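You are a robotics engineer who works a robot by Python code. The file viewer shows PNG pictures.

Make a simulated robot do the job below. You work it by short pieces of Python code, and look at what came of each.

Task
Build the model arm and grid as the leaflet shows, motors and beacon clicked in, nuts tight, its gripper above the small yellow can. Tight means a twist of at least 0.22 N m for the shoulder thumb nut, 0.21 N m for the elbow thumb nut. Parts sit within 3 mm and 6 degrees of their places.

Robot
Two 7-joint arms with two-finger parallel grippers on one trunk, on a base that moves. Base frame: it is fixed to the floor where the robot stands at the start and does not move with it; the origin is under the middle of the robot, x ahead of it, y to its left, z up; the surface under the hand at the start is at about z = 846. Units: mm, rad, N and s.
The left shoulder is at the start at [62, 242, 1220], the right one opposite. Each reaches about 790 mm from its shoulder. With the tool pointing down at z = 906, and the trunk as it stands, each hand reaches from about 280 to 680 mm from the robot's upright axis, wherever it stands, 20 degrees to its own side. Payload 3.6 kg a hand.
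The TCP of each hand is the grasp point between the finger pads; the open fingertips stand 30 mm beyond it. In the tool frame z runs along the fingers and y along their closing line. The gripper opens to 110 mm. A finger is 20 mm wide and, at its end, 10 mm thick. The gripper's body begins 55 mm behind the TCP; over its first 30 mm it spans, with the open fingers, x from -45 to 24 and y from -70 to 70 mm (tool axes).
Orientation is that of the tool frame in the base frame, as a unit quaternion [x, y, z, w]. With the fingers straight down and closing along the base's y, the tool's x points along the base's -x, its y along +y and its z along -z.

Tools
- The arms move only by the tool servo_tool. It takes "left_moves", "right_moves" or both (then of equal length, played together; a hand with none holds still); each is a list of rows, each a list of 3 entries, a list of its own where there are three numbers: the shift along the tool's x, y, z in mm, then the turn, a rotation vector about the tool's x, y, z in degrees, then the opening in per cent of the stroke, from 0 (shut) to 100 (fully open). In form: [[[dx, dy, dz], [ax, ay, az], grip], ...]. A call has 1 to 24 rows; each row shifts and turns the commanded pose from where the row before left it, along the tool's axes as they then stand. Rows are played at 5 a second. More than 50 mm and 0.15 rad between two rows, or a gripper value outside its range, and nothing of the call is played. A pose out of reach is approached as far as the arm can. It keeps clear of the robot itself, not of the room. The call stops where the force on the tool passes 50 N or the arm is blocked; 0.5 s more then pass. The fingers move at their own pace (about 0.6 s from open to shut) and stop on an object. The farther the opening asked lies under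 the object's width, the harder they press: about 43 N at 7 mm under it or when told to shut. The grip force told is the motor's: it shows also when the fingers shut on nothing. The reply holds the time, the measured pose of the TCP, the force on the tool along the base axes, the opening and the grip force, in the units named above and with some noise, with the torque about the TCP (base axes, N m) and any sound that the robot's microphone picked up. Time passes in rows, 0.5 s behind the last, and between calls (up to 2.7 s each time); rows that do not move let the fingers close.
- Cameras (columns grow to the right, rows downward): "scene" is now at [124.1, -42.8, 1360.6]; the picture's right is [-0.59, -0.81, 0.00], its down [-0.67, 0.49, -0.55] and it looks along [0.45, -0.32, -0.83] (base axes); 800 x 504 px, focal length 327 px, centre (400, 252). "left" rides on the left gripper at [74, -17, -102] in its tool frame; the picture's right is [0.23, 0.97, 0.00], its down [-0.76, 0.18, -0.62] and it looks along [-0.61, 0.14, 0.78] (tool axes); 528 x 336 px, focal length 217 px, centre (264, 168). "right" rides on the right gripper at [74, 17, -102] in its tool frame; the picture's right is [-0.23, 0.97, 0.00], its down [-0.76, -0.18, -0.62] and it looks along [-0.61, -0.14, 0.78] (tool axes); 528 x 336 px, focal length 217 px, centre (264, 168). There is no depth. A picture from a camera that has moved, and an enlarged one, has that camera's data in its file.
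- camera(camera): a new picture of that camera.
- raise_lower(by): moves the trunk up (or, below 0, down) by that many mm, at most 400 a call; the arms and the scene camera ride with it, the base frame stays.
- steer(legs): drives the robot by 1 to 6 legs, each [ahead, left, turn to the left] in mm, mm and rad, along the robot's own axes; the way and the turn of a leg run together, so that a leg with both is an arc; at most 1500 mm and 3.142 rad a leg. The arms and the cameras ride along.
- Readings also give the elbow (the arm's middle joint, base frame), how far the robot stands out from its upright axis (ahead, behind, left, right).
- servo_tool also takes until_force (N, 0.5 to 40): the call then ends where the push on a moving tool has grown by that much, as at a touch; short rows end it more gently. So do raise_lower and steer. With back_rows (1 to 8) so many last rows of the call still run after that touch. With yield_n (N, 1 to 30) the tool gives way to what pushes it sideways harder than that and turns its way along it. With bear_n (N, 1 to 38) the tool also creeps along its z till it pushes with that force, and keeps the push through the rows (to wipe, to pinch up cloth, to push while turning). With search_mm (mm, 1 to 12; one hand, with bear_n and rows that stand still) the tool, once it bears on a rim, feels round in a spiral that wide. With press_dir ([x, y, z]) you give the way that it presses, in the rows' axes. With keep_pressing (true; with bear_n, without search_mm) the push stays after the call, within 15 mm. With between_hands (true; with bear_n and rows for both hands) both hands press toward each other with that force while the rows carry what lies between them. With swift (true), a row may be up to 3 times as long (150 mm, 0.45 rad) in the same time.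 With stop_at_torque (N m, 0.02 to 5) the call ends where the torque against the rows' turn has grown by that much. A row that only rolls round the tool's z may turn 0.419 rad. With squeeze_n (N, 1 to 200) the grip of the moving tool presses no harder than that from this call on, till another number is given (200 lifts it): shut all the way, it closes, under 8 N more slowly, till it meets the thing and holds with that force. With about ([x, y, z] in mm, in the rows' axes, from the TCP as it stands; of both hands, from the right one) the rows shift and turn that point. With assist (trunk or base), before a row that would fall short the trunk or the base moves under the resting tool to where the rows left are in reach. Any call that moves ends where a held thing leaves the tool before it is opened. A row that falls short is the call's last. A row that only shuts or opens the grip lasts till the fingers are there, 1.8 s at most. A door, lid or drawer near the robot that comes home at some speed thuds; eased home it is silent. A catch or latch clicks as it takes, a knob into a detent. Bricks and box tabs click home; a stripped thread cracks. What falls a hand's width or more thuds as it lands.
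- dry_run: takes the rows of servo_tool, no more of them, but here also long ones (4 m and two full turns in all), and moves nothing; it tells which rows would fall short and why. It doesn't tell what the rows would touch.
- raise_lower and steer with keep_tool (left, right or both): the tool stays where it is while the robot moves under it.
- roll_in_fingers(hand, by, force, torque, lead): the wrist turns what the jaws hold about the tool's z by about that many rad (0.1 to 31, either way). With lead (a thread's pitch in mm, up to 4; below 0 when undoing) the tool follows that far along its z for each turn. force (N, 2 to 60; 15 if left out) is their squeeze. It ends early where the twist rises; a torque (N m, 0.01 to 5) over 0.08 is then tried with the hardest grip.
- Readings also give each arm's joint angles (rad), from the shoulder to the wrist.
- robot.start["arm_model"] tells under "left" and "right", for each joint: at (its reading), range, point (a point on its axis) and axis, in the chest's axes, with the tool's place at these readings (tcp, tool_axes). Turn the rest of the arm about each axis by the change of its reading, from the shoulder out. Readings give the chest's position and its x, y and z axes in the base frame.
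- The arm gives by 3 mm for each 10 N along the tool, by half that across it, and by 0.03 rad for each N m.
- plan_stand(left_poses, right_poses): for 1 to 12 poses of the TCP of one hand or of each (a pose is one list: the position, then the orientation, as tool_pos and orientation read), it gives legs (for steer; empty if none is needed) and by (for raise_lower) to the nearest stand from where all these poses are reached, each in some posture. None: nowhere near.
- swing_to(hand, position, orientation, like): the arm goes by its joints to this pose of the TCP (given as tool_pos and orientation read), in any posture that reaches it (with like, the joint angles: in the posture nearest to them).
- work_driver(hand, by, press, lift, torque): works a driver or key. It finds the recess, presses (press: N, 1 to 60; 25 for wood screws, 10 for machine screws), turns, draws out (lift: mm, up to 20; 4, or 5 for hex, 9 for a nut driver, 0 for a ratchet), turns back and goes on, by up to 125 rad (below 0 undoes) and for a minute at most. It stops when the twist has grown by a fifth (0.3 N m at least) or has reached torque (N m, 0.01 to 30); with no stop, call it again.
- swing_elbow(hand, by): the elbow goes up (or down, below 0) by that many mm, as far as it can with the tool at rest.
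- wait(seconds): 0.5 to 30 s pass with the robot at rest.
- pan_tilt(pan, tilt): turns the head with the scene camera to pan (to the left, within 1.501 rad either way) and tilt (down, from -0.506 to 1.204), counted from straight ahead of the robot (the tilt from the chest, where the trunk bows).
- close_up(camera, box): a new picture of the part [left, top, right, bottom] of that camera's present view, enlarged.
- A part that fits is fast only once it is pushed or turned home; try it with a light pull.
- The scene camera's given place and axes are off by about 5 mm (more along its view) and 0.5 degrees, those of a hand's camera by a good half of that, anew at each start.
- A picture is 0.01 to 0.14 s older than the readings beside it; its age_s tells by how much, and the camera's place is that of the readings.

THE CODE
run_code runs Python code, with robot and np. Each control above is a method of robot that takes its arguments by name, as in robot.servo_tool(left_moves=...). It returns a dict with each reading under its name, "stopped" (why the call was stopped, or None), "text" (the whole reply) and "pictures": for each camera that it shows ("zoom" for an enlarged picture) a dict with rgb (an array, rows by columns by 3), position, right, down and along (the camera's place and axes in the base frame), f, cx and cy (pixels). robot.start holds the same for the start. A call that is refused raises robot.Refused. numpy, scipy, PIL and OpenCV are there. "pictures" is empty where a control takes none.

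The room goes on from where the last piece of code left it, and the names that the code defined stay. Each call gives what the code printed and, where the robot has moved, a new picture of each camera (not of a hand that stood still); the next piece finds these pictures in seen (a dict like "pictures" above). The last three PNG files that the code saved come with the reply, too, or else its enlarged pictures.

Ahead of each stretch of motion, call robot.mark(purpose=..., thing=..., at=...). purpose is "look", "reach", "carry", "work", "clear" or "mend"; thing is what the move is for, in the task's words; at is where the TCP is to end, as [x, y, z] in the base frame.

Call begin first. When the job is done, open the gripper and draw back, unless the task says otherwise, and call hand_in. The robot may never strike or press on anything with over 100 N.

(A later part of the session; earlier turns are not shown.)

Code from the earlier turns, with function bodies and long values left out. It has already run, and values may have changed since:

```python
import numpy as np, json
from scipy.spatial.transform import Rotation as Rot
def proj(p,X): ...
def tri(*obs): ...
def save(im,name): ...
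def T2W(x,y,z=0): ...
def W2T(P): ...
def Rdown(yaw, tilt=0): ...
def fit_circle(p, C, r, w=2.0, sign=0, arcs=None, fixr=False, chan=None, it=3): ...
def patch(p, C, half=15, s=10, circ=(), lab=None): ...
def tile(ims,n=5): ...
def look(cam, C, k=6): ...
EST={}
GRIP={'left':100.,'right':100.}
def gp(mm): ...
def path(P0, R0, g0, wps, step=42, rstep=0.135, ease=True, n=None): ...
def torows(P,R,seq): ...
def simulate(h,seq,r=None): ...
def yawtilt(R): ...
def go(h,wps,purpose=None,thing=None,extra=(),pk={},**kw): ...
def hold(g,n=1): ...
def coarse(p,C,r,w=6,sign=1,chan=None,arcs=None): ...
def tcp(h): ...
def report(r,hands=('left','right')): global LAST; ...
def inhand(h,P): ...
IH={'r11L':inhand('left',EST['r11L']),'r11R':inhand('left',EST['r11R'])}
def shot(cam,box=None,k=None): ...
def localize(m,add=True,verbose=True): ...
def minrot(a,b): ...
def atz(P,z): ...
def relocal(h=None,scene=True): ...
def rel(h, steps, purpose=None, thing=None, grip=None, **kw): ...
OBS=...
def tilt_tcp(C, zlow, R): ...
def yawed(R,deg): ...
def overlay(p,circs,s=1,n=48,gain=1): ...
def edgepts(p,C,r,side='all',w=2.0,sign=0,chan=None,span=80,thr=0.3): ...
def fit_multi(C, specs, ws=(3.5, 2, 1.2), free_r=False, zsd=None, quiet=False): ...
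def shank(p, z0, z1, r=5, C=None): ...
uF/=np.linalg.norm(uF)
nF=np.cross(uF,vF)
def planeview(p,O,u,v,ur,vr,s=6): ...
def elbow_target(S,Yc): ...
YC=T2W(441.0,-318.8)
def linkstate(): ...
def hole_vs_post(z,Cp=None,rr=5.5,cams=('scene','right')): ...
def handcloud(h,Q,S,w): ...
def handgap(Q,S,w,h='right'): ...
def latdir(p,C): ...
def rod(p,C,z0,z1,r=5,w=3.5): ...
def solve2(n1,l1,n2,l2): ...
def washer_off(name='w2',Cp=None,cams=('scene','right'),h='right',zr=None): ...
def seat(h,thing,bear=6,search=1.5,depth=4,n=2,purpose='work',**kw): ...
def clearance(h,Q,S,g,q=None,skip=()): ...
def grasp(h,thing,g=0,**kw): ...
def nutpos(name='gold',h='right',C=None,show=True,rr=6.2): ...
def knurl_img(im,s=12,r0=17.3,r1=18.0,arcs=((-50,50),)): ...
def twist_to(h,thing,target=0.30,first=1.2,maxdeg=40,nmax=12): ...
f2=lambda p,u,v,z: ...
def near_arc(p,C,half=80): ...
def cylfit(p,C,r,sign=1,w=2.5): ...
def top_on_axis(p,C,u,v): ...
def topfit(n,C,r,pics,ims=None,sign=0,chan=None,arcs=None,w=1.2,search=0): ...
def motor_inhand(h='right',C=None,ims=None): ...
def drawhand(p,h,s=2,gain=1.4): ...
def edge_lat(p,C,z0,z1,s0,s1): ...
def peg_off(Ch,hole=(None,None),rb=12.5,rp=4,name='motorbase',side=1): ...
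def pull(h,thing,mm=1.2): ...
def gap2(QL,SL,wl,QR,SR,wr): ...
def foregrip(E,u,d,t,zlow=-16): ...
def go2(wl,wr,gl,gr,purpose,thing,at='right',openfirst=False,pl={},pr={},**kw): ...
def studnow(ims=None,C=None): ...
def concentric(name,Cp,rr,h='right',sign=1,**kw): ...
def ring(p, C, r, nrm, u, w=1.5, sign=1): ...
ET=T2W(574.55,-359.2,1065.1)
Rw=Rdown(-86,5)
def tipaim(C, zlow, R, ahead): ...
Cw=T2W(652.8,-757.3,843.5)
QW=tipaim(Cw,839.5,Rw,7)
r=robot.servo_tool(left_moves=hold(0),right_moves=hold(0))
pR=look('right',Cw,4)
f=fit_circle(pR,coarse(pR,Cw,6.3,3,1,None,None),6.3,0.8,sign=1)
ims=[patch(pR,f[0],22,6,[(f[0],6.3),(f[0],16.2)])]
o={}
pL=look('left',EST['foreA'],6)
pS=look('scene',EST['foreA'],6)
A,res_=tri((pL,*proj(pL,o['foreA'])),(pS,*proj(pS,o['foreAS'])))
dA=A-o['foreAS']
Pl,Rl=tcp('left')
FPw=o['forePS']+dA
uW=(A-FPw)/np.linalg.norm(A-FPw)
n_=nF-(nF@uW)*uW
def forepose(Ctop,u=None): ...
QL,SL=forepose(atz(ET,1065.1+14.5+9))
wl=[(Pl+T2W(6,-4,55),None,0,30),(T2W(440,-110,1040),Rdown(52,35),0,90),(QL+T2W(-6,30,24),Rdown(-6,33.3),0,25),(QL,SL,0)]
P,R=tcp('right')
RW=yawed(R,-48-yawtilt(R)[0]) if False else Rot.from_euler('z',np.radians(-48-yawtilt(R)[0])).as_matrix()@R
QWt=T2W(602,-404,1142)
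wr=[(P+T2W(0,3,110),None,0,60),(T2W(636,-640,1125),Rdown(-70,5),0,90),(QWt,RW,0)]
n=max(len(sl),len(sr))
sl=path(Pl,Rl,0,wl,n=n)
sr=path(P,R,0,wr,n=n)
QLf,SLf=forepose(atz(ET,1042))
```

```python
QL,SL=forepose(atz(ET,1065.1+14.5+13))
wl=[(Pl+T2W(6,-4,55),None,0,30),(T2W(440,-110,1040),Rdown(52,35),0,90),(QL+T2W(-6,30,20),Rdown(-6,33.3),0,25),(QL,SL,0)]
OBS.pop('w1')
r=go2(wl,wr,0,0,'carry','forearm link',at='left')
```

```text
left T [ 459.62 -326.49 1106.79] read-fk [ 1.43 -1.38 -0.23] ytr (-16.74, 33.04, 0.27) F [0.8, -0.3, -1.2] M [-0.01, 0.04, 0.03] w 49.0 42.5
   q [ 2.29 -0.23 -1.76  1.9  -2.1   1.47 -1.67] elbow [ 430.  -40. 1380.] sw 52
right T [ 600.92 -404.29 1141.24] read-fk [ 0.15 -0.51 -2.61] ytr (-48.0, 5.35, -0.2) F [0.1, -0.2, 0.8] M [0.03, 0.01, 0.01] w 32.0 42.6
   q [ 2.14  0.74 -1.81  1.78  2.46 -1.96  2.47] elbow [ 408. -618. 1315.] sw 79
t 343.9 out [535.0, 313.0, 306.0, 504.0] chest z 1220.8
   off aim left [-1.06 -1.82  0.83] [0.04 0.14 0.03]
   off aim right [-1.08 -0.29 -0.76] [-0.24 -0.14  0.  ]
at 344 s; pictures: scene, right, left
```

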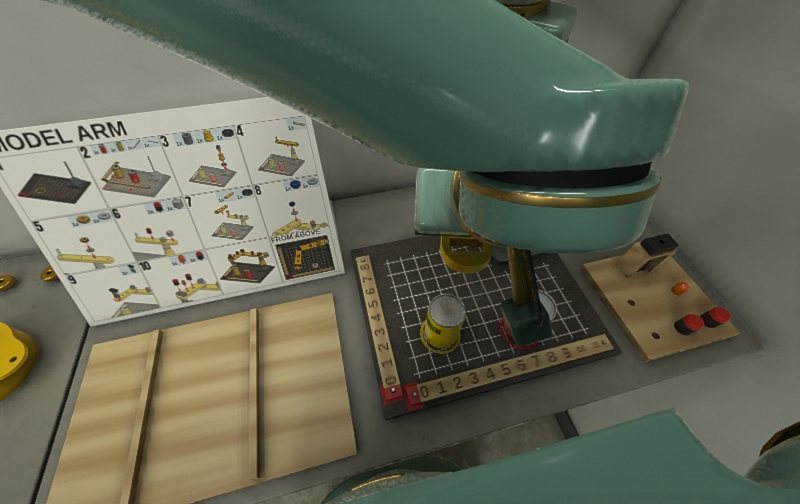

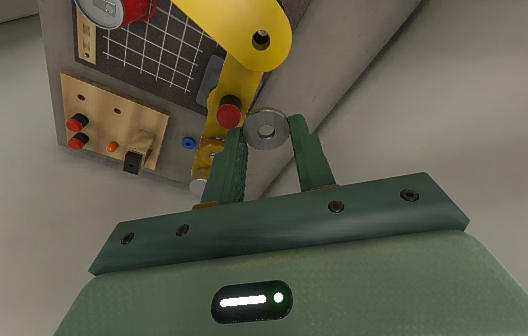

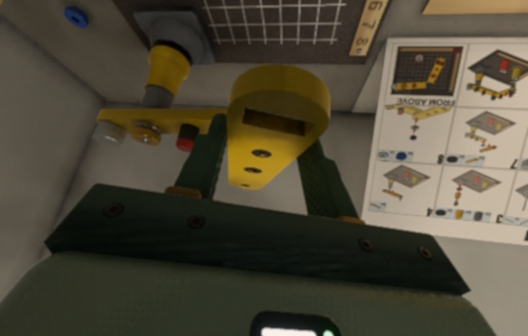

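```python
relocal('right',scene=False);localize(shot('left',[100,0,420,80],4),add=False)
Pl,Rl=tcp('left');Cp=Pl+Rl@IH['foreP'];print('by pose',W2T(Cp))
pR=look('right',Cp,6);pL=look('left',Cp,6)
fR=fit_circle(pR,coarse(pR,Cp,5.8,4,1,None,None),5.8,0.8,sign=1);fL=fit_circle(pL,coarse(pL,Cp,5.8,4,1,None,None),5.8,1.5,sign=1,fixr=True)
Ct,res_=tri((pR,*proj(pR,fR[0])),(pL,*proj(pL,fL[0])));print(W2T(fR[0]),fR[1:],W2T(fL[0]),'tri',W2T(Ct),res_,inhand('left',Ct))
CA=Pl+Rl@IH['foreA'];print('A by pose',W2T(CA))
for n,rr in (('foreA',8.4),):
    p=look('left',CA,6);c,r_,e,im=ring(p,CA,rr,np.array([0,0,1.]),uF);print(n,W2T(c),round(r_,2),inhand('left',c))
save(overlay(pR,[(fR[0],5.8),(ET,3.95,(255,0,0)),(Ct-[0,0,14],5.8,(0,255,0))],s=3,gain=1.6),'a.png')
```

```text
right 22 pts; dp [-0.01  0.23  0.09] [-0.04 -0.01  0.01] rms 0.2
left 24 pts; dp [ 0.08 -0.52 -0.01] [ 0.04  0.01 -0.02] rms 0.22
by pose [ 573.27 -360.89 1092.49]
[ 573.12 -360.6  1092.49] (np.float64(5.643769138901831), 0.09474167712372905) [ 573.39 -361.25 1092.49] tri [ 573.07 -360.89 1092.53] [np.float64(0.28811902325067884), np.float64(0.2881190232507129)] [-92.13  -0.32  76.18]
A by pose [ 517.32 -344.01 1092.67]
foreA [ 517.29 -344.11 1092.67] 8.16 [-43.36  -0.32  44.33]
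at 344 s; pictures: a.png
```

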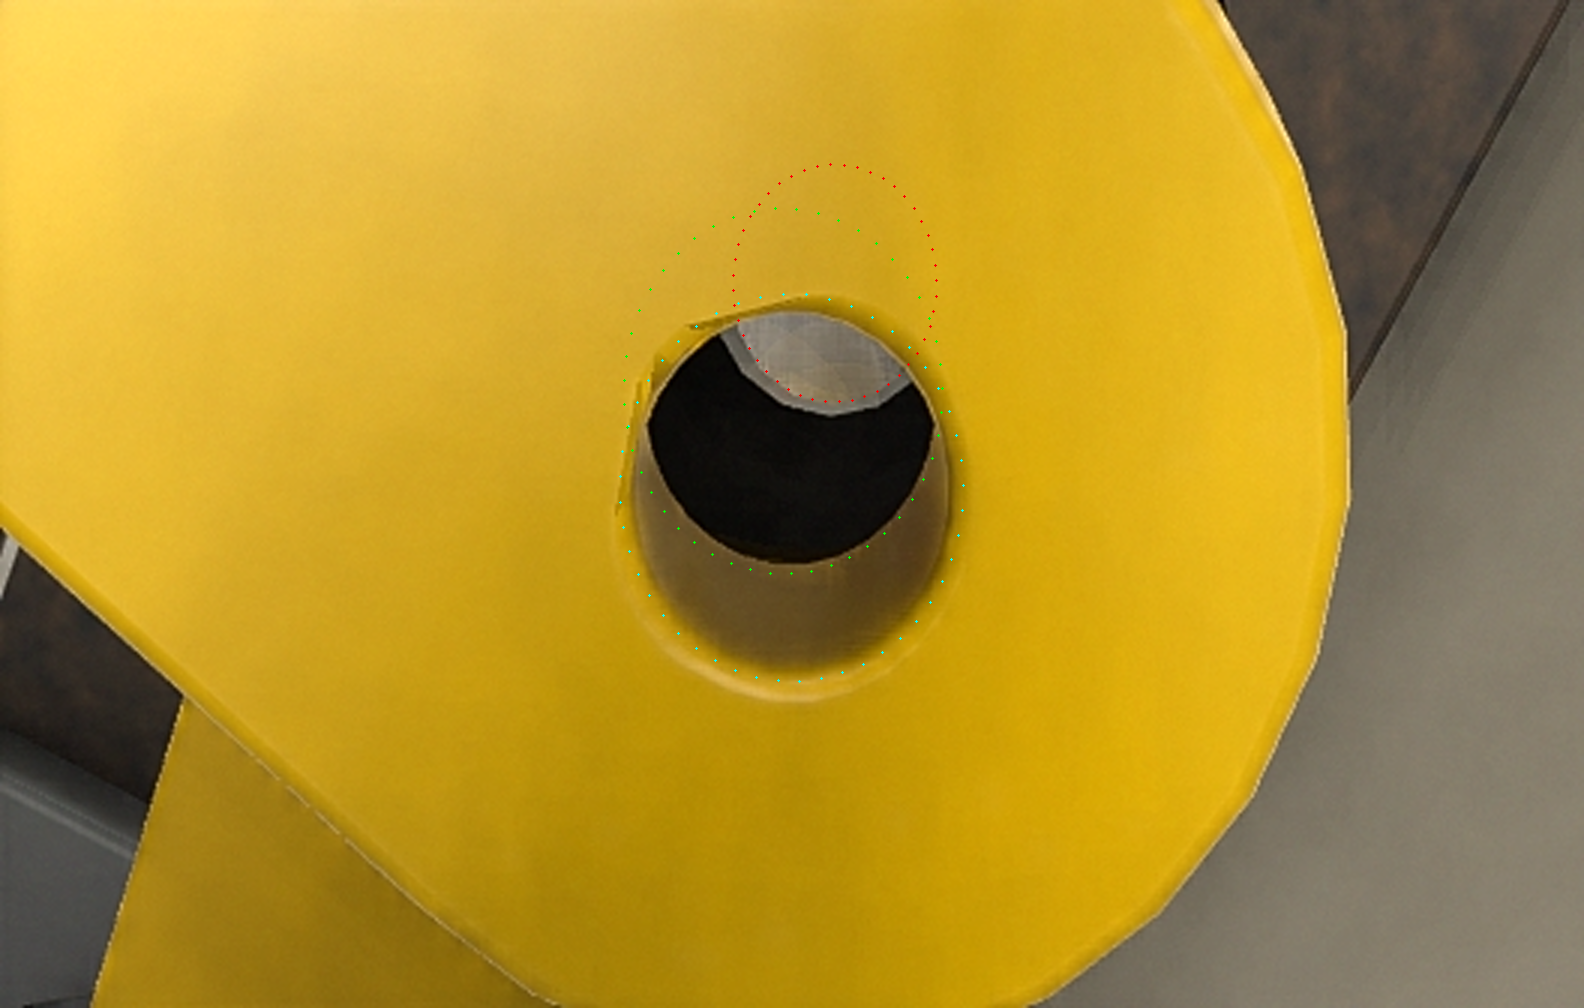

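```python
IH['foreP']=inhand('left',T2W(573.1,-360.7,1092.5))
r=rel('left',[(1.0,1.0,-5),(0.3,0.3,-5),(0,0,-4),(0,0,-5),(0,0,-5),(0,0,-3.4)],'carry','forearm link',until_force=3)
def fore_off(show=True):
    Pl,Rl=tcp('left');Cp=Pl+Rl@IH['foreP'];p=look('right',atz(ET,(Cp[2]+ET[2])/2),6)
    fh=fit_circle(p,coarse(p,Cp,5.4,2,1,[1,1,-2],None),5.4,0.6,sign=1,chan=[1,1,-2],fixr=True);ft=fit_circle(p,ET,3.95,0.8,sign=0,fixr=True)
    print('pose',W2T(Cp),'hole',W2T(fh[0]),round(fh[2],2),'tip',W2T(ft[0]),round(ft[2],2),'offset',W2T(fh[0]-ft[0]))
    if show: save(overlay(p,[(fh[0],5.4),(ft[0],3.95,(255,0,0))],s=3,gain=1.6),'a.png')
    return fh[0]-ft[0]
o=fore_off()
```

```text
left T [ 462.33 -322.74 1079.65] read-fk [ 1.39 -0.22 -2.59] ytr (-16.53, 33.69, 0.06) F [0.9, 0.9, 1.1] M [-0.05, -0.2, 0.03] w 49.0 42.9
   q [ 2.25 -0.25 -1.82  1.92 -2.17  1.44 -1.59] elbow [ 437.  -47. 1366.] sw 52
t 345.4 out [535.0, 313.0, 306.0, 504.0] chest z 1220.8
   moved [  2.91   3.71 -26.58]
pose [ 576.27 -356.69 1067.34] hole [ 575.86 -358.02 1067.34] 0.4 tip [ 574.32 -358.87 1065.1 ] 0.2 offset [1.54 0.85 2.24]
at 345 s; pictures: scene, left, a.png
```

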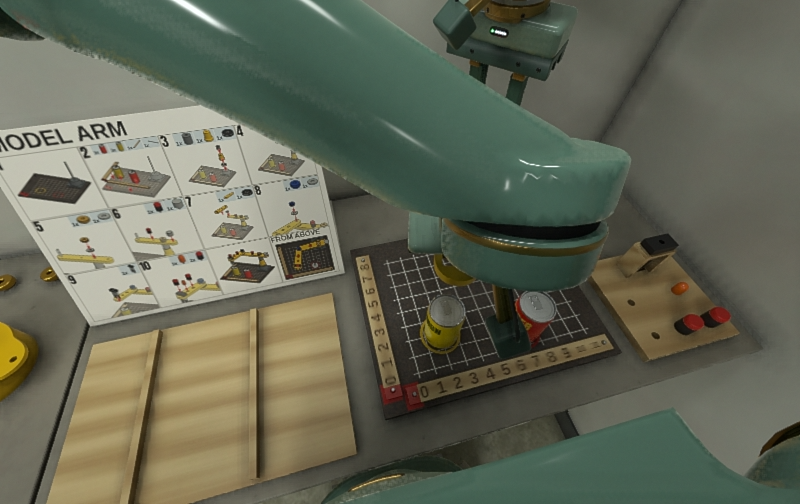

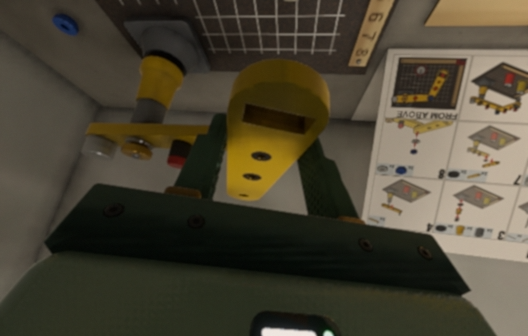

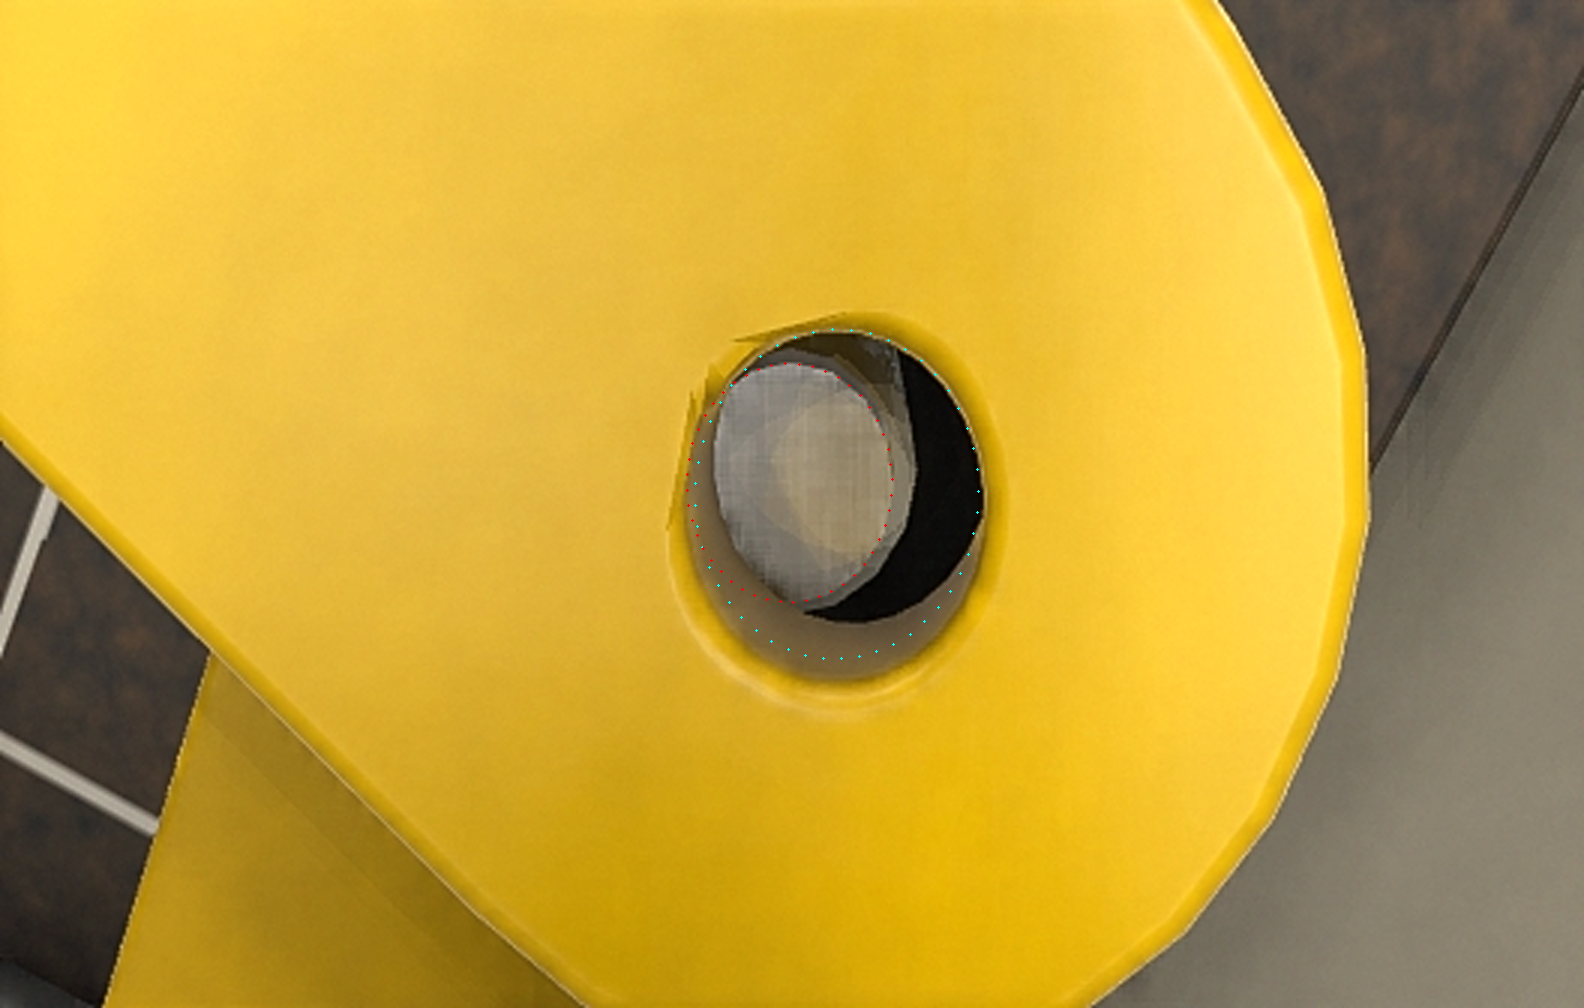

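```python
localize(shot('left',[100,0,420,90],4),add=False)
def fore_pose(Cp0,h='left',show=True):
    # pivot hole by both hand cameras; rings A and B by the left camera
    Pl,Rl=tcp('left');pR=look('right',Cp0,6);pL=look('left',Cp0,6)
    fR=fit_circle(pR,coarse(pR,Cp0,5.65,4,1,None,None),5.65,0.8,sign=1)
    return pR,pL,fR
Pl,Rl=tcp('left');Cp0=Pl+Rl@IH['foreP']+[0,0,11]
pR,pL,fR=fore_pose(Cp0);print(W2T(fR[0]),fR[1:])
pL=look('left',Pl+Rl@IH['foreA']+[0,0,5],3.2)
save(overlay(pL,[(fR[0],5.6)],s=3,gain=1.6),'a.png')
```

```text
left 24 pts; dp [-0.03 -0.2  -0.33] [ 0.03 -0.04  0.02] rms 0.21
[ 574.54 -356.96 1078.15] (np.float64(5.631388583663252), 0.09350588439226604)
at 345 s; pictures: a.png
```

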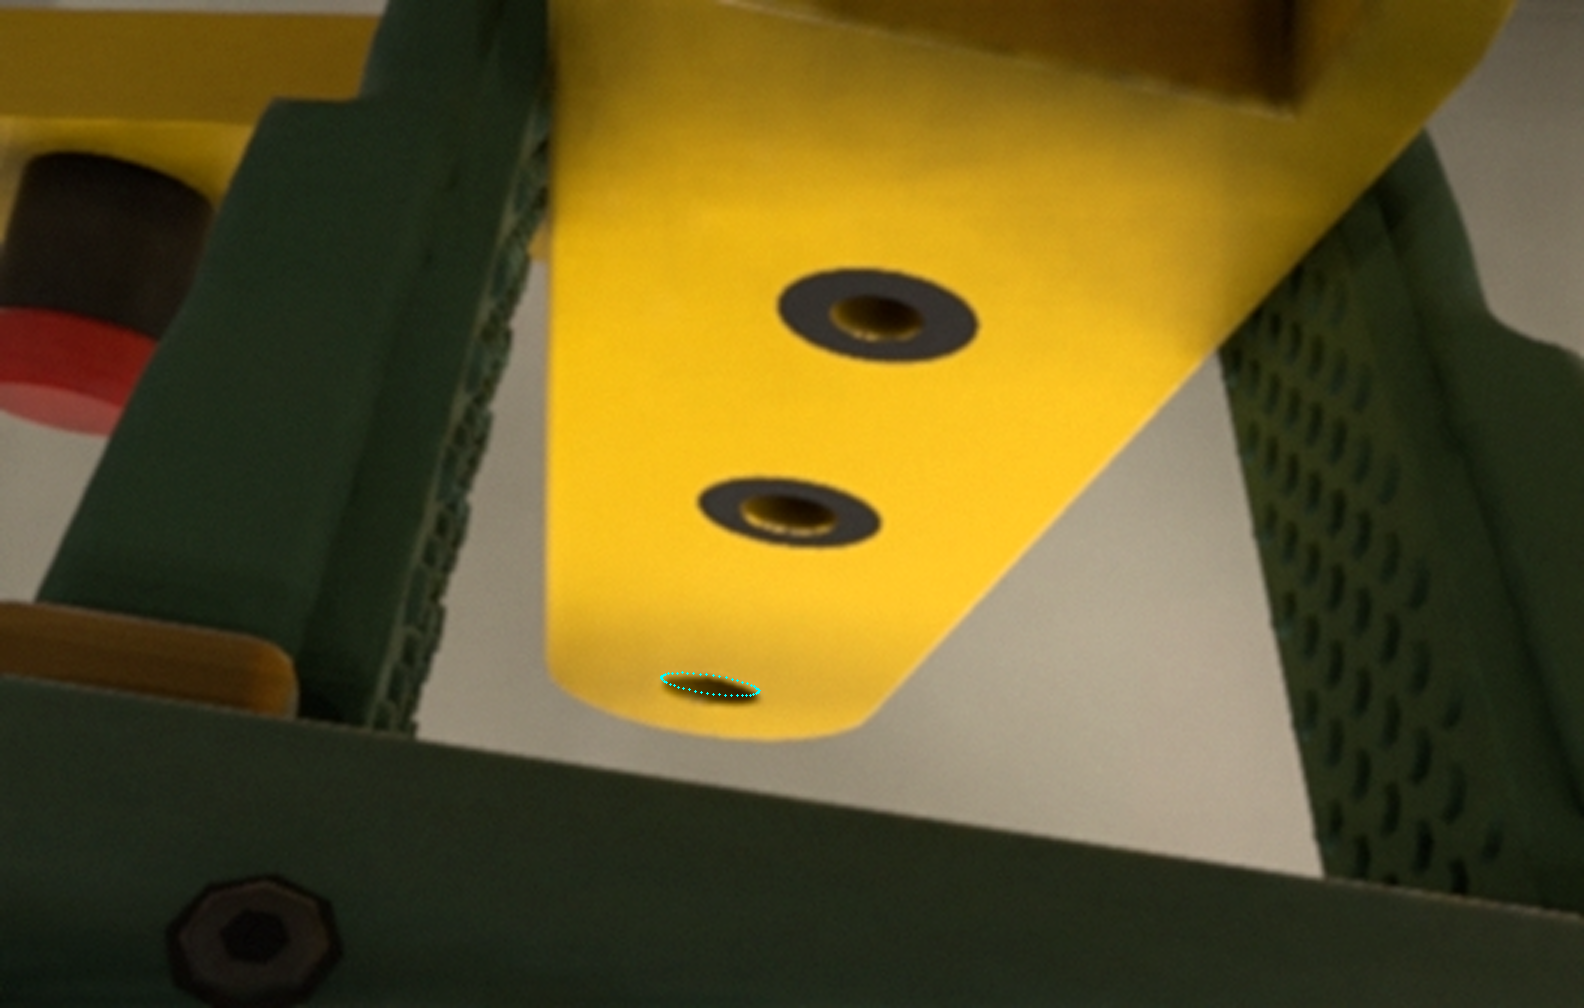

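```python
def ray(p,C): d=C-p['position'];return p['position'],d/np.linalg.norm(d)
def on_ray_at(p,C,P0,L):
    O,d=ray(p,C);b=(O-P0)@d;c=(O-P0)@(O-P0)-L*L;t=-b-np.sqrt(b*b-c);return O+t*d
def solve_fore(Cp0,n0,u0,show=True):
    pR=look('right',Cp0,6);pL=look('left',Cp0,6)
    cR=ring(pR,Cp0,5.65,n0,u0,0.8);cL=ring(pL,cR[0],5.65,n0,u0,1.2)
    Pp,res_=tri((pR,*proj(pR,cR[0])),(pL,*proj(pL,cL[0])));ims=[cR[3],cL[3]];pts=[Pp]
    for L,rr in ((58.35,8.3),(98.3,7.3)):
        C=Pp+u0*L;p=look('left',C,6);c=ring(p,C,rr,n0,u0);ims.append(c[3]);pts.append(on_ray_at(p,c[0],Pp,L))
    for X in pts[1:]:
        d=W2T(X-Pp);print('slope',round(np.degrees(np.arcsin(d[2]/np.linalg.norm(d))),2),'azimuth',round(np.degrees(np.arctan2(d[1],d[0])),2))
    print('P',W2T(Pp),np.round(res_,2));
    if show: save(tile(ims),'t.png')
    u=(pts[2]-Pp)/98.3;return Pp,u
u0=Rl@IH['foreU'];v0=np.cross([0,0,1.],u0);Rt=Rot.from_rotvec(np.radians(6.3)*v0/np.linalg.norm(v0)).as_matrix();u1=Rt@u0;n1=Rt@(Rl@IH['foreN']);print(W2T(u1*100))
Pp,uN=solve_fore(fR[0]+[0,0,0.6],n1,u1)
```

```text
[-95.14  28.45 -11.81]
Traceback (most recent call last):
  File "code178", line 6, in solve_fore
    cR=ring(pR,Cp0,5.65,n0,u0,0.8);cL=ring(pL,cR[0],5.65,n0,u0,1.2)
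  File "code168", line 9, in ring
    f=fit_circle(q,coarse(q,C,r,3,sign,None,None),r,w,sign=sign);return C+Rl_.T@(f[0]-C),f[1],f[2],patch(q,f[0],r*1.6,120/(r*1.6),[(f[0],f[1])])
                                                                                                   ~~~~~^^^^^^^^^^^^^^^^^^^^^^^^^^^^^^^^^^^^^^^^
  File "code14", line 32, in patch
    Q=np.array([onz(p,*proj(p,q),C[2]) for q in Q])-np.array(C)
                ~~~^^^^^^^^^^^^^^^^^^^
  File "code5", line 8, in onz
    o,d=ray(p,u,v); return o+d*(z-o[2])/d[2]
        ~~~^^^^^^^
TypeError: ray() takes 2 positional arguments but 3 were given
at 345 s; pictures: 2514_zoom.png, 2516_zoom.png
```

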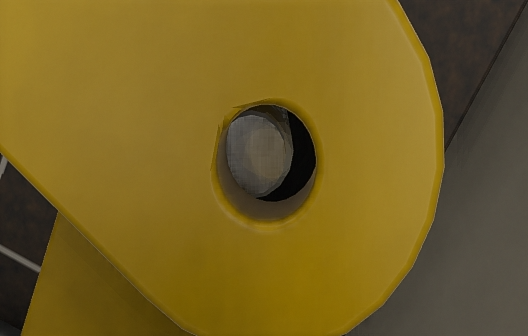

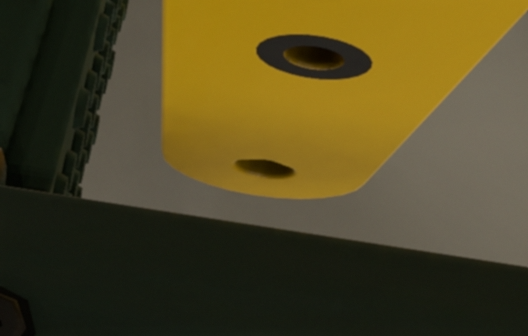

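```python
def ray(p,u,v):
    d=np.array(p['along'])+np.array(p['right'])*(u-p['cx'])/p['f']+np.array(p['down'])*(v-p['cy'])/p['f']
    return np.array(p['position'],float),d/np.linalg.norm(d)
def on_ray_at(p,C,P0,L):
    O,d=ray(p,*proj(p,C));b=(O-P0)@d;c=(O-P0)@(O-P0)-L*L;t=-b-np.sqrt(b*b-c);return O+t*d
Pp,uN=solve_fore(fR[0]+[0,0,0.6],n1,u1)
```

```text
slope -5.97 azimuth 163.49
slope -6.03 azimuth 163.41
P [ 574.41 -356.71 1079.03] [0.02 0.02]
at 345 s; pictures: t.png
```

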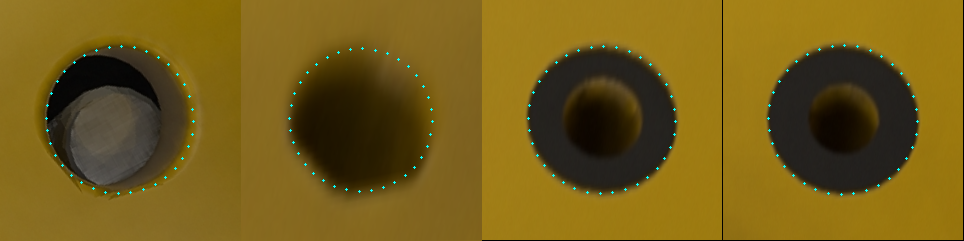

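```python
def set_fore(Pp,u):
    Pl,Rl=tcp('left');n_old=Rl@IH['foreN'];u_old=Rl@IH['foreU'];n_=minrot(u_old,u)@n_old
    IH['foreP']=inhand('left',Pp);IH['foreU']=Rl.T@u;IH['foreN']=Rl.T@n_;IH['foreA']=inhand('left',Pp+58.35*u)
set_fore(Pp,uN)
QL,SL=forepose(atz(ET,1065.1+14+3));Pl,Rl=tcp('left');print(W2T(QL-Pl),yawtilt(SL))
Qm,Sm=Pl+[0,0,2.5],Rl
r=go('left',[(Qm,Sm,0,1.5),(QL,SL,0)],'mend','forearm link',pk=dict(n=5))
localize(shot('left',[100,0,420,90],4),add=False)
Pl,Rl=tcp('left');Pp,uN=solve_fore(Pl+Rl@IH['foreP'],Rl@IH['foreN'],Rl@IH['foreU'])
p=look('right',Pp,6);save(overlay(p,[(Pp,5.65),(ET,3.95,(255,0,0)),(Pp-[0,0,14],5.4,(0,255,0))],s=3,gain=1.6),'a.png')
```

```text
[ 0.94 -2.27 15.41] (-16.84, 27.63, 0.3)
left T [ 463.62 -324.95 1095.04] read-fk [ 0.1  -1.37 -1.52] ytr (-16.76, 27.42, 0.55) F [-0.4, -0.9, -1.3] M [-0.01, 0.06, -0.03] w 49.0 42.6
   q [ 2.24 -0.22 -1.77  1.84 -2.02  1.45 -1.76] elbow [ 442.  -39. 1370.] sw 55
t 346.7 out [535.0, 313.0, 305.0, 504.0] chest z 1220.8
   off aim [0.76 0.16 0.11] [0.32 0.08 0.07]
left 32 pts; dp [-0.18 -0.63  0.12] [ 0.05 -0.03 -0.01] rms 0.22
slope 0.24 azimuth 163.51
slope 0.11 azimuth 163.35
P [ 574.95 -358.94 1081.44] [0.31 0.31]
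at 347 s; pictures: scene, left, t.png, a.png
```

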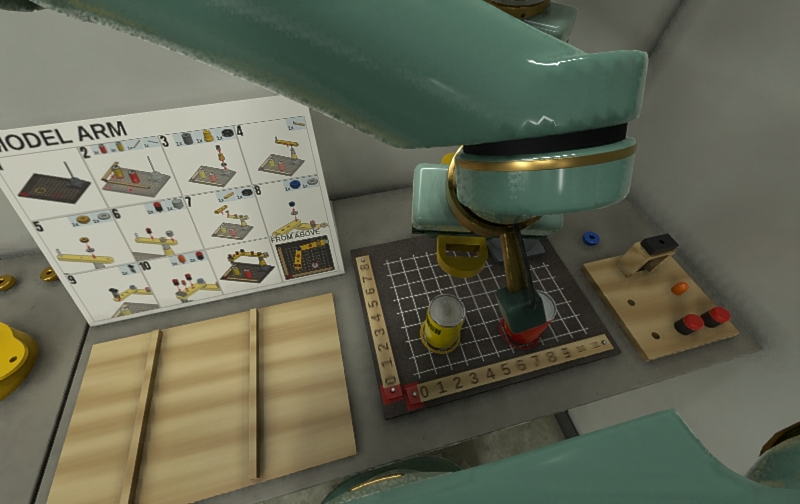

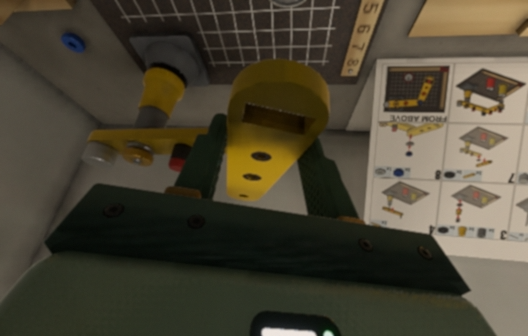

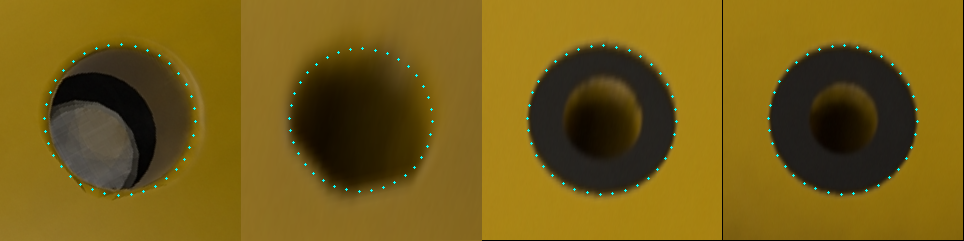

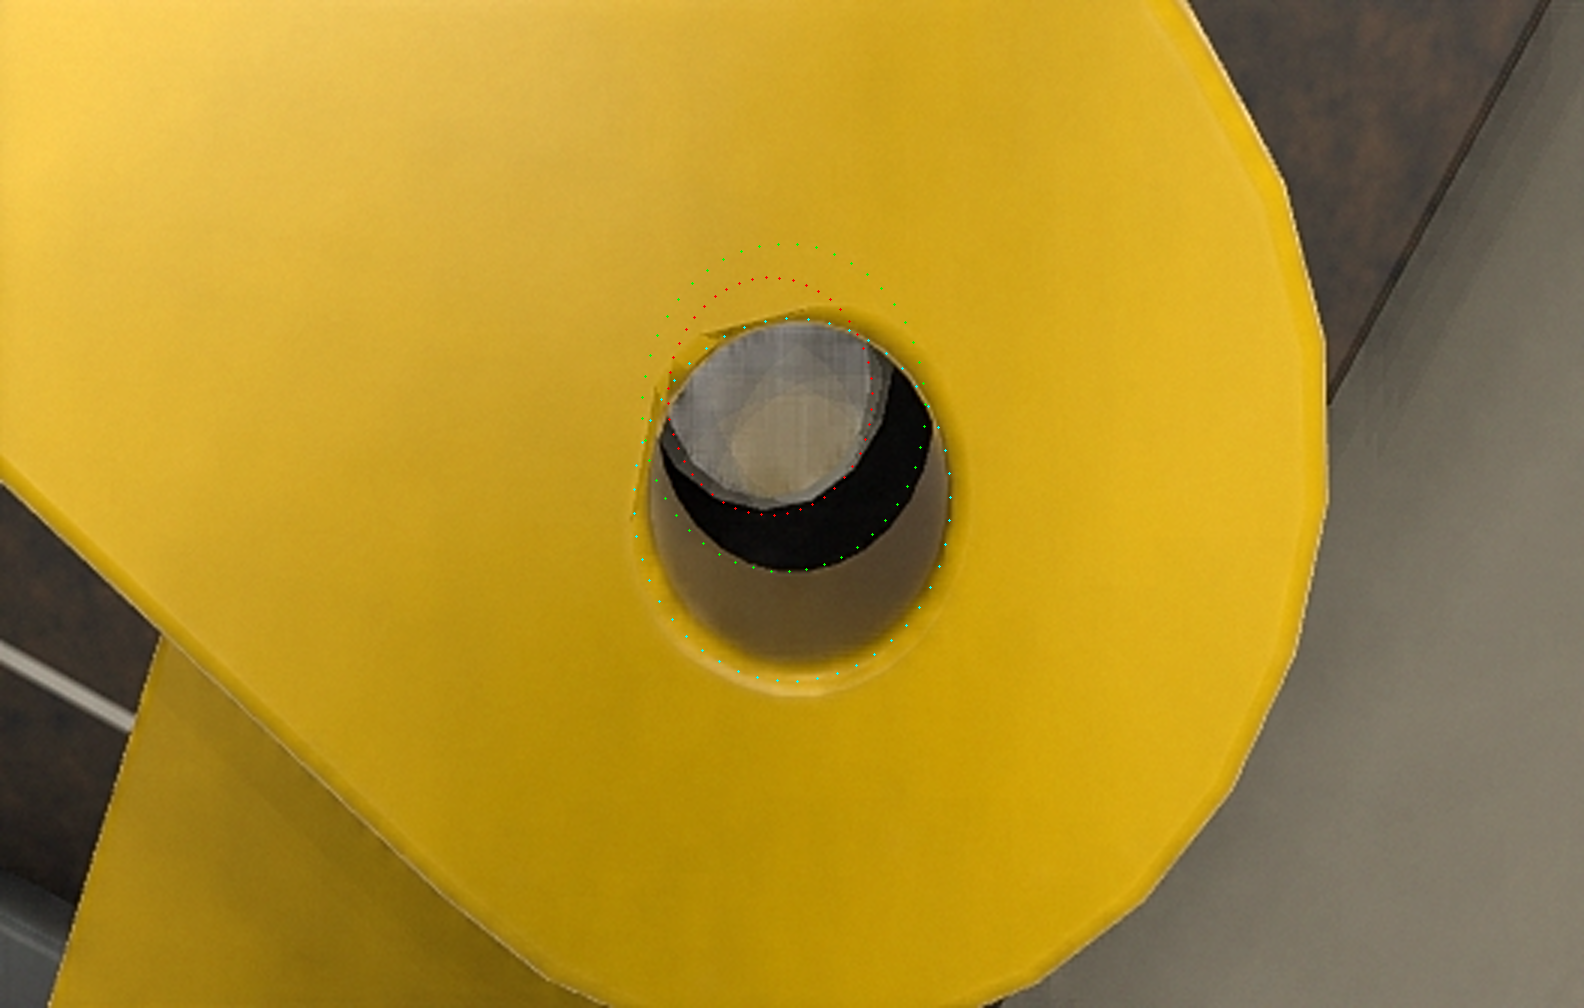

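```python
set_fore(Pp,uN)
def caught(r,M0): return np.linalg.norm((np.array(r['left_wrist_torque'])-M0)[:2])>0.11
M0=np.array([-0.01,0.05,0])
r=rel('left',[(-0.4,-0.3,-2),(0,0,-3)],'carry','forearm link',until_force=3)
if not r['stopped'] and not caught(r,M0):
    r=rel('left',[(0,0,-4),(0,0,-4.5),(0,0,-2.8)],'carry','forearm link',until_force=3)
Pl,Rl=tcp('left');Cp=Pl+Rl@IH['foreP'];print(W2T(Cp))
p=look('right',Cp,6);save(patch(p,atz(ET,1065.1),10,45,[(ET,3.95)]),'a.png')
pL=look('left',Cp,6);save(overlay(pL,[(Cp,5.65)],s=2,gain=1.6),'b.png')
```

```text
left T [ 463.15 -325.59 1089.34] read-fk [ 0.86 -1.18 -1.68] ytr (-16.82, 27.0, 0.48) F [-0.5, 0.5, -0.5] M [0.03, 0.05, -0.03] w 49.0 43.6
   q [ 2.23 -0.22 -1.78  1.84 -2.02  1.44 -1.75] elbow [ 446.  -39. 1365.] sw 55
t 347.6 out [535.0, 313.0, 305.0, 504.0] chest z 1220.8
   moved [-0.23 -0.35 -5.  ]
left T [ 463.3  -325.79 1078.93] read-fk [-0.32 -1.4  -1.43] ytr (-16.75, 27.01, 0.52) F [-0.6, 1.1, -1.3] M [0.0, 0.07, 0.01] w 49.0 42.1
   q [ 2.21 -0.23 -1.8   1.84 -2.05  1.43 -1.73] elbow [ 442.  -45. 1362.] sw 55
t 348.5 out [535.0, 313.0, 306.0, 504.0] chest z 1220.8
   moved [  0.14  -0.19 -10.41]
[ 574.81 -359.37 1065.29]
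at 349 s; pictures: scene, left, a.png, b.png
```

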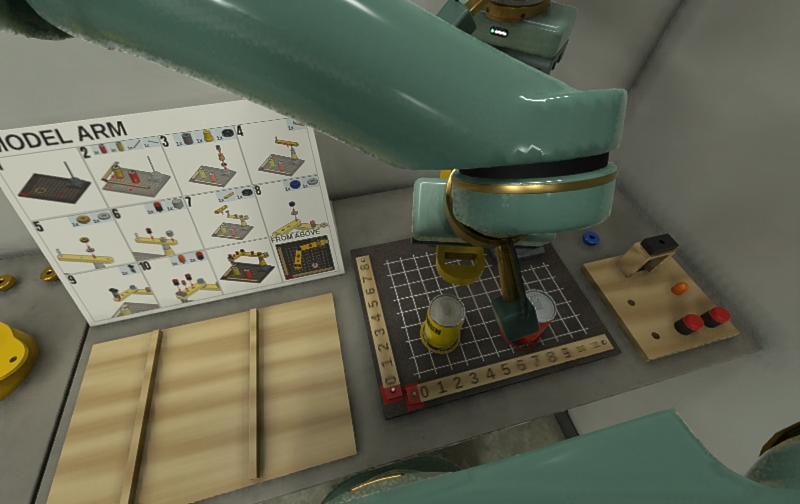

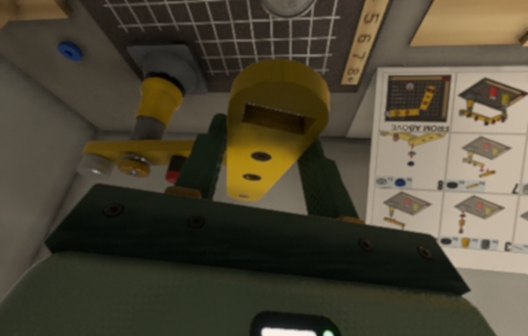

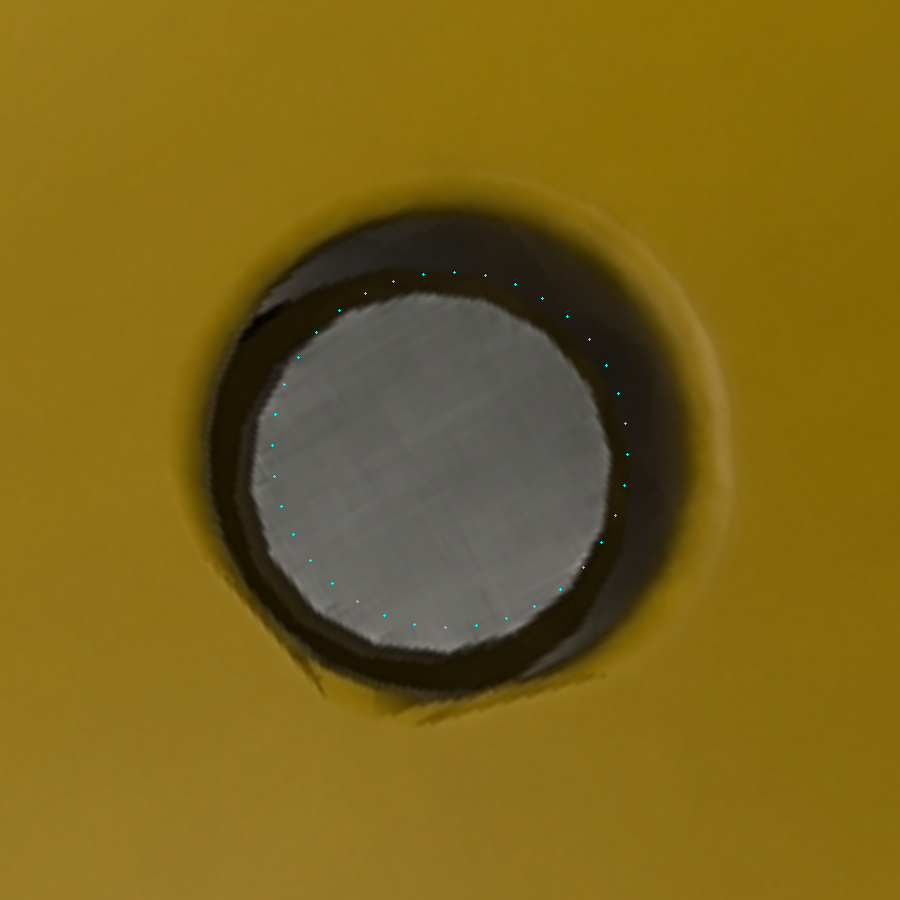

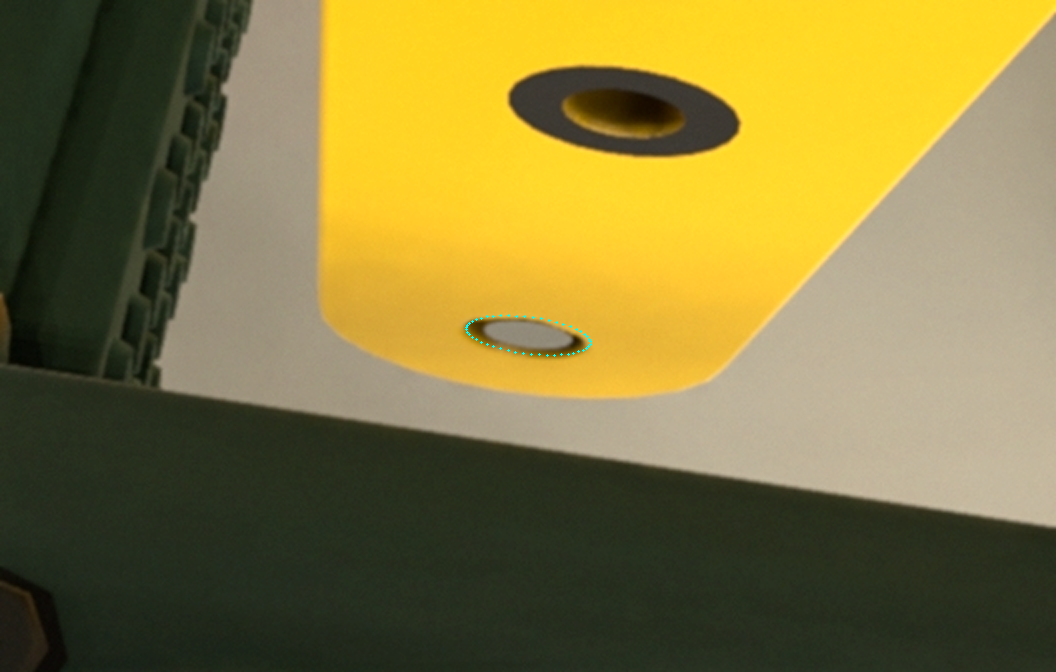

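```python
Pl,Rl=tcp('left');Cp=Pl+Rl@IH['foreP']
u_t=(YC-ET)*[1,1,0]
QL,SL=forepose(Cp+T2W(-0.4,0.35,-2),u_t);print(W2T(QL-Pl),yawtilt(SL),yawtilt(Rl))
r=go('left',[(QL,SL,0,0),(QL-[0,0,7.5],SL,0)],'carry','forearm link',pk=dict(n=3,ease=False),until_force=3)
print('caught',caught(r,M0))
Pl,Rl=tcp('left');Cp=Pl+Rl@IH['foreP'];print(W2T(Cp))
p=look('right',Cp,6);save(patch(p,Cp,10,45,[(Cp,5.4),(ET,3.95)]),'a.png')
pL=look('left',Cp,6);save(overlay(pL,[(Cp,5.65)],s=2,gain=1.6),'b.png')
```

```text
[-0.36  0.87 -2.97] (-16.97, 27.49, 0.3) (-16.75, 27.01, 0.52)
STOPPED: stopped in row 3 (left hand): the force on the tool changed by as much as was asked; the commanded pose now lies on the row's line, as far along as the tool got
   stopped in row 3 (left hand) : the force on the tool changed by as much as was asked; the commanded pose now lies on the row's line, as far along as the tool got
left T [ 462.36 -324.53 1068.83] read-fk [-0.95 -1.41 -1.23] ytr (-17.24, 27.87, 0.1) F [-2.1, 1.3, -1.4] M [0.04, 0.11, 0.04] w 49.0 43.2
   q [ 2.2  -0.24 -1.82  1.86 -2.08  1.41 -1.69] elbow [ 447.  -42. 1356.] sw 55
t 350.0 out [535.0, 313.0, 306.0, 504.0] chest z 1220.8
   off aim [-0.59  0.38  0.36] [-0.34 -0.26 -0.27]
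caught False
[ 573.73 -359.22 1056.93]
at 350 s; pictures: scene, left, a.png, b.png
```

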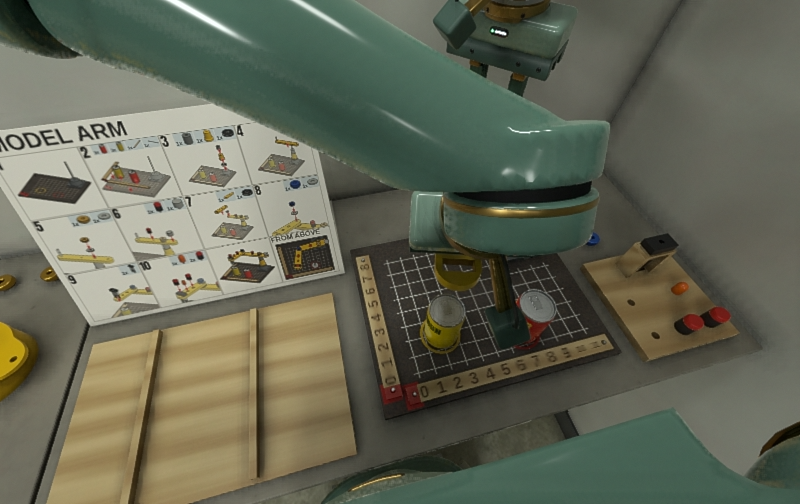

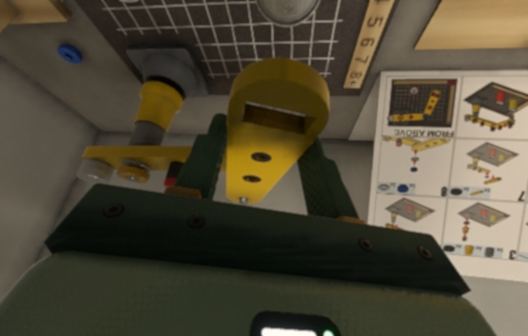

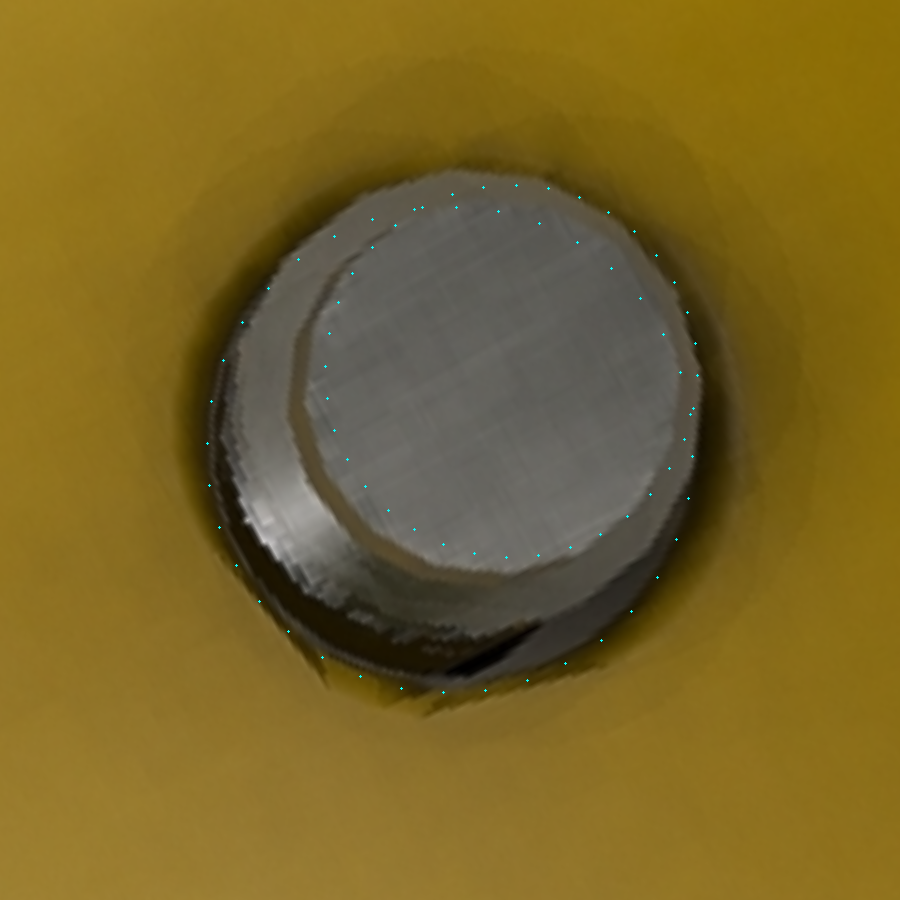

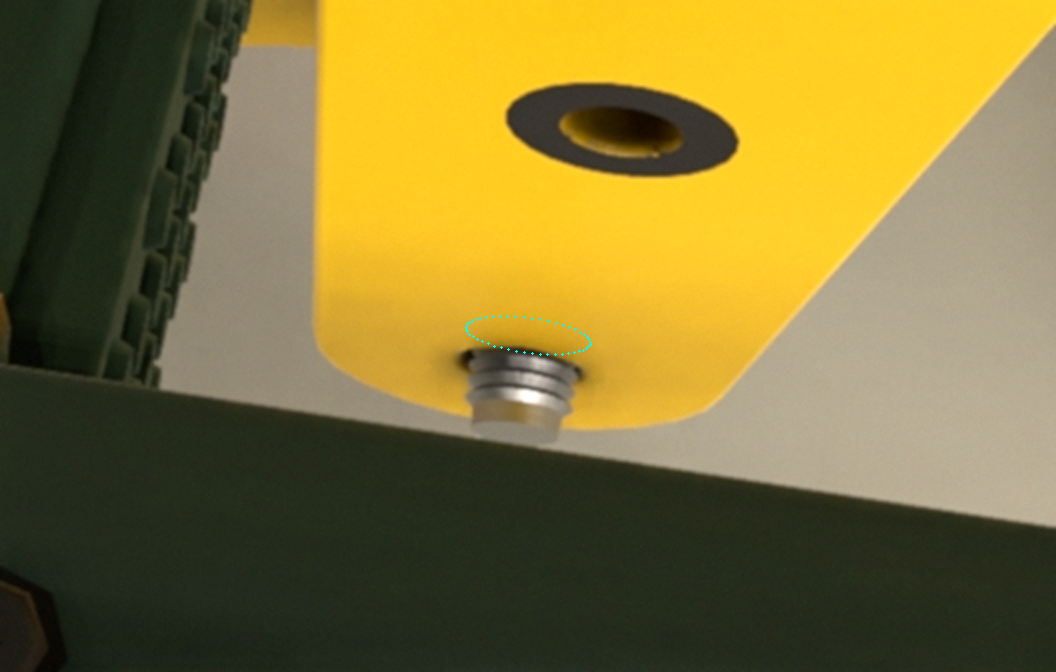

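```python
localize(shot('left',[100,0,440,100],4),add=False)
Pl,Rl=tcp('left');Cp=Pl+Rl@IH['foreP']+[0,0,3]
pR=look('right',Cp,6);pL=look('left',Cp,6)
ft=fit_circle(pR,ET,3.95,0.6,sign=0,fixr=True);print('tip',W2T(ft[0]),ft[2])
for z in (1059,1060):
    fh=fit_circle(pR,atz(Cp,z),5.4,1.0,sign=1,chan=[1,1,-2],arcs=near_arc(pR,Cp,85),fixr=True);print(z,'hole',W2T(fh[0]),fh[2],'offset',W2T(fh[0]-ft[0]))
u0=Rl@IH['foreU'];v0=np.cross([0,0,1.],u0);Rt=Rot.from_rotvec(np.radians(1.6)*v0/np.linalg.norm(v0)).as_matrix();u1=Rt@u0;n1=Rt@(Rl@IH['foreN'])
cs=[ring(look('left',Cp+u1*L,6),Cp+u1*L,rr,n1,u1)[0] for L,rr in ((58.35,8.3),(98.3,7.3))]
for z in (1058.5,1059,1059.5,1060,1060.5,1061):
    Pp=atz(fh[0],z);X=[on_ray_at(pL,c,Pp,L) for c,L in zip(cs,(58.35,98.3))];print(z,[round(np.degrees(np.arcsin((x-Pp)[2]/np.linalg.norm(x-Pp))),2) for x in X])
save(np.clip(patch(pR,fh[0],10,45,[(fh[0],5.4),(ft[0],3.95),(atz(ft[0],1059.5),4.95)])*1.8,0,255).astype(np.uint8),'a.png')
save(overlay(pL,[(atz(fh[0],1059.8),6.0),(ft[0],3.95,(255,0,0))],s=3,gain=1.6),'b.png')
print(robot.wait(seconds=0.5)['left_mean force'])
```

```text
left 31 pts; dp [ 0.09 -0.44 -0.19] [ 0.08 -0.01 -0.02] rms 0.19
tip [ 574.29 -358.92 1065.1 ] 0.22783671869978184
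1059 hole [ 573.7  -358.76 1059.  ] 0.0454436817429662 offset [-0.58  0.16 -6.1 ]
1060 hole [ 573.61 -358.63 1060.  ] 0.04712227560648241 offset [-0.67  0.29 -5.1 ]
1058.5 [np.float64(-1.0), np.float64(-1.35)]
1059 [np.float64(-1.49), np.float64(-1.65)]
1059.5 [np.float64(-1.99), np.float64(-1.94)]
1060 [np.float64(-2.49), np.float64(-2.24)]
1060.5 [np.float64(-2.99), np.float64(-2.54)]
1061 [np.float64(-3.49), np.float64(-2.84)]
[-1.58, 0.92, -0.64]
at 351 s; pictures: scene, a.png, b.png
```

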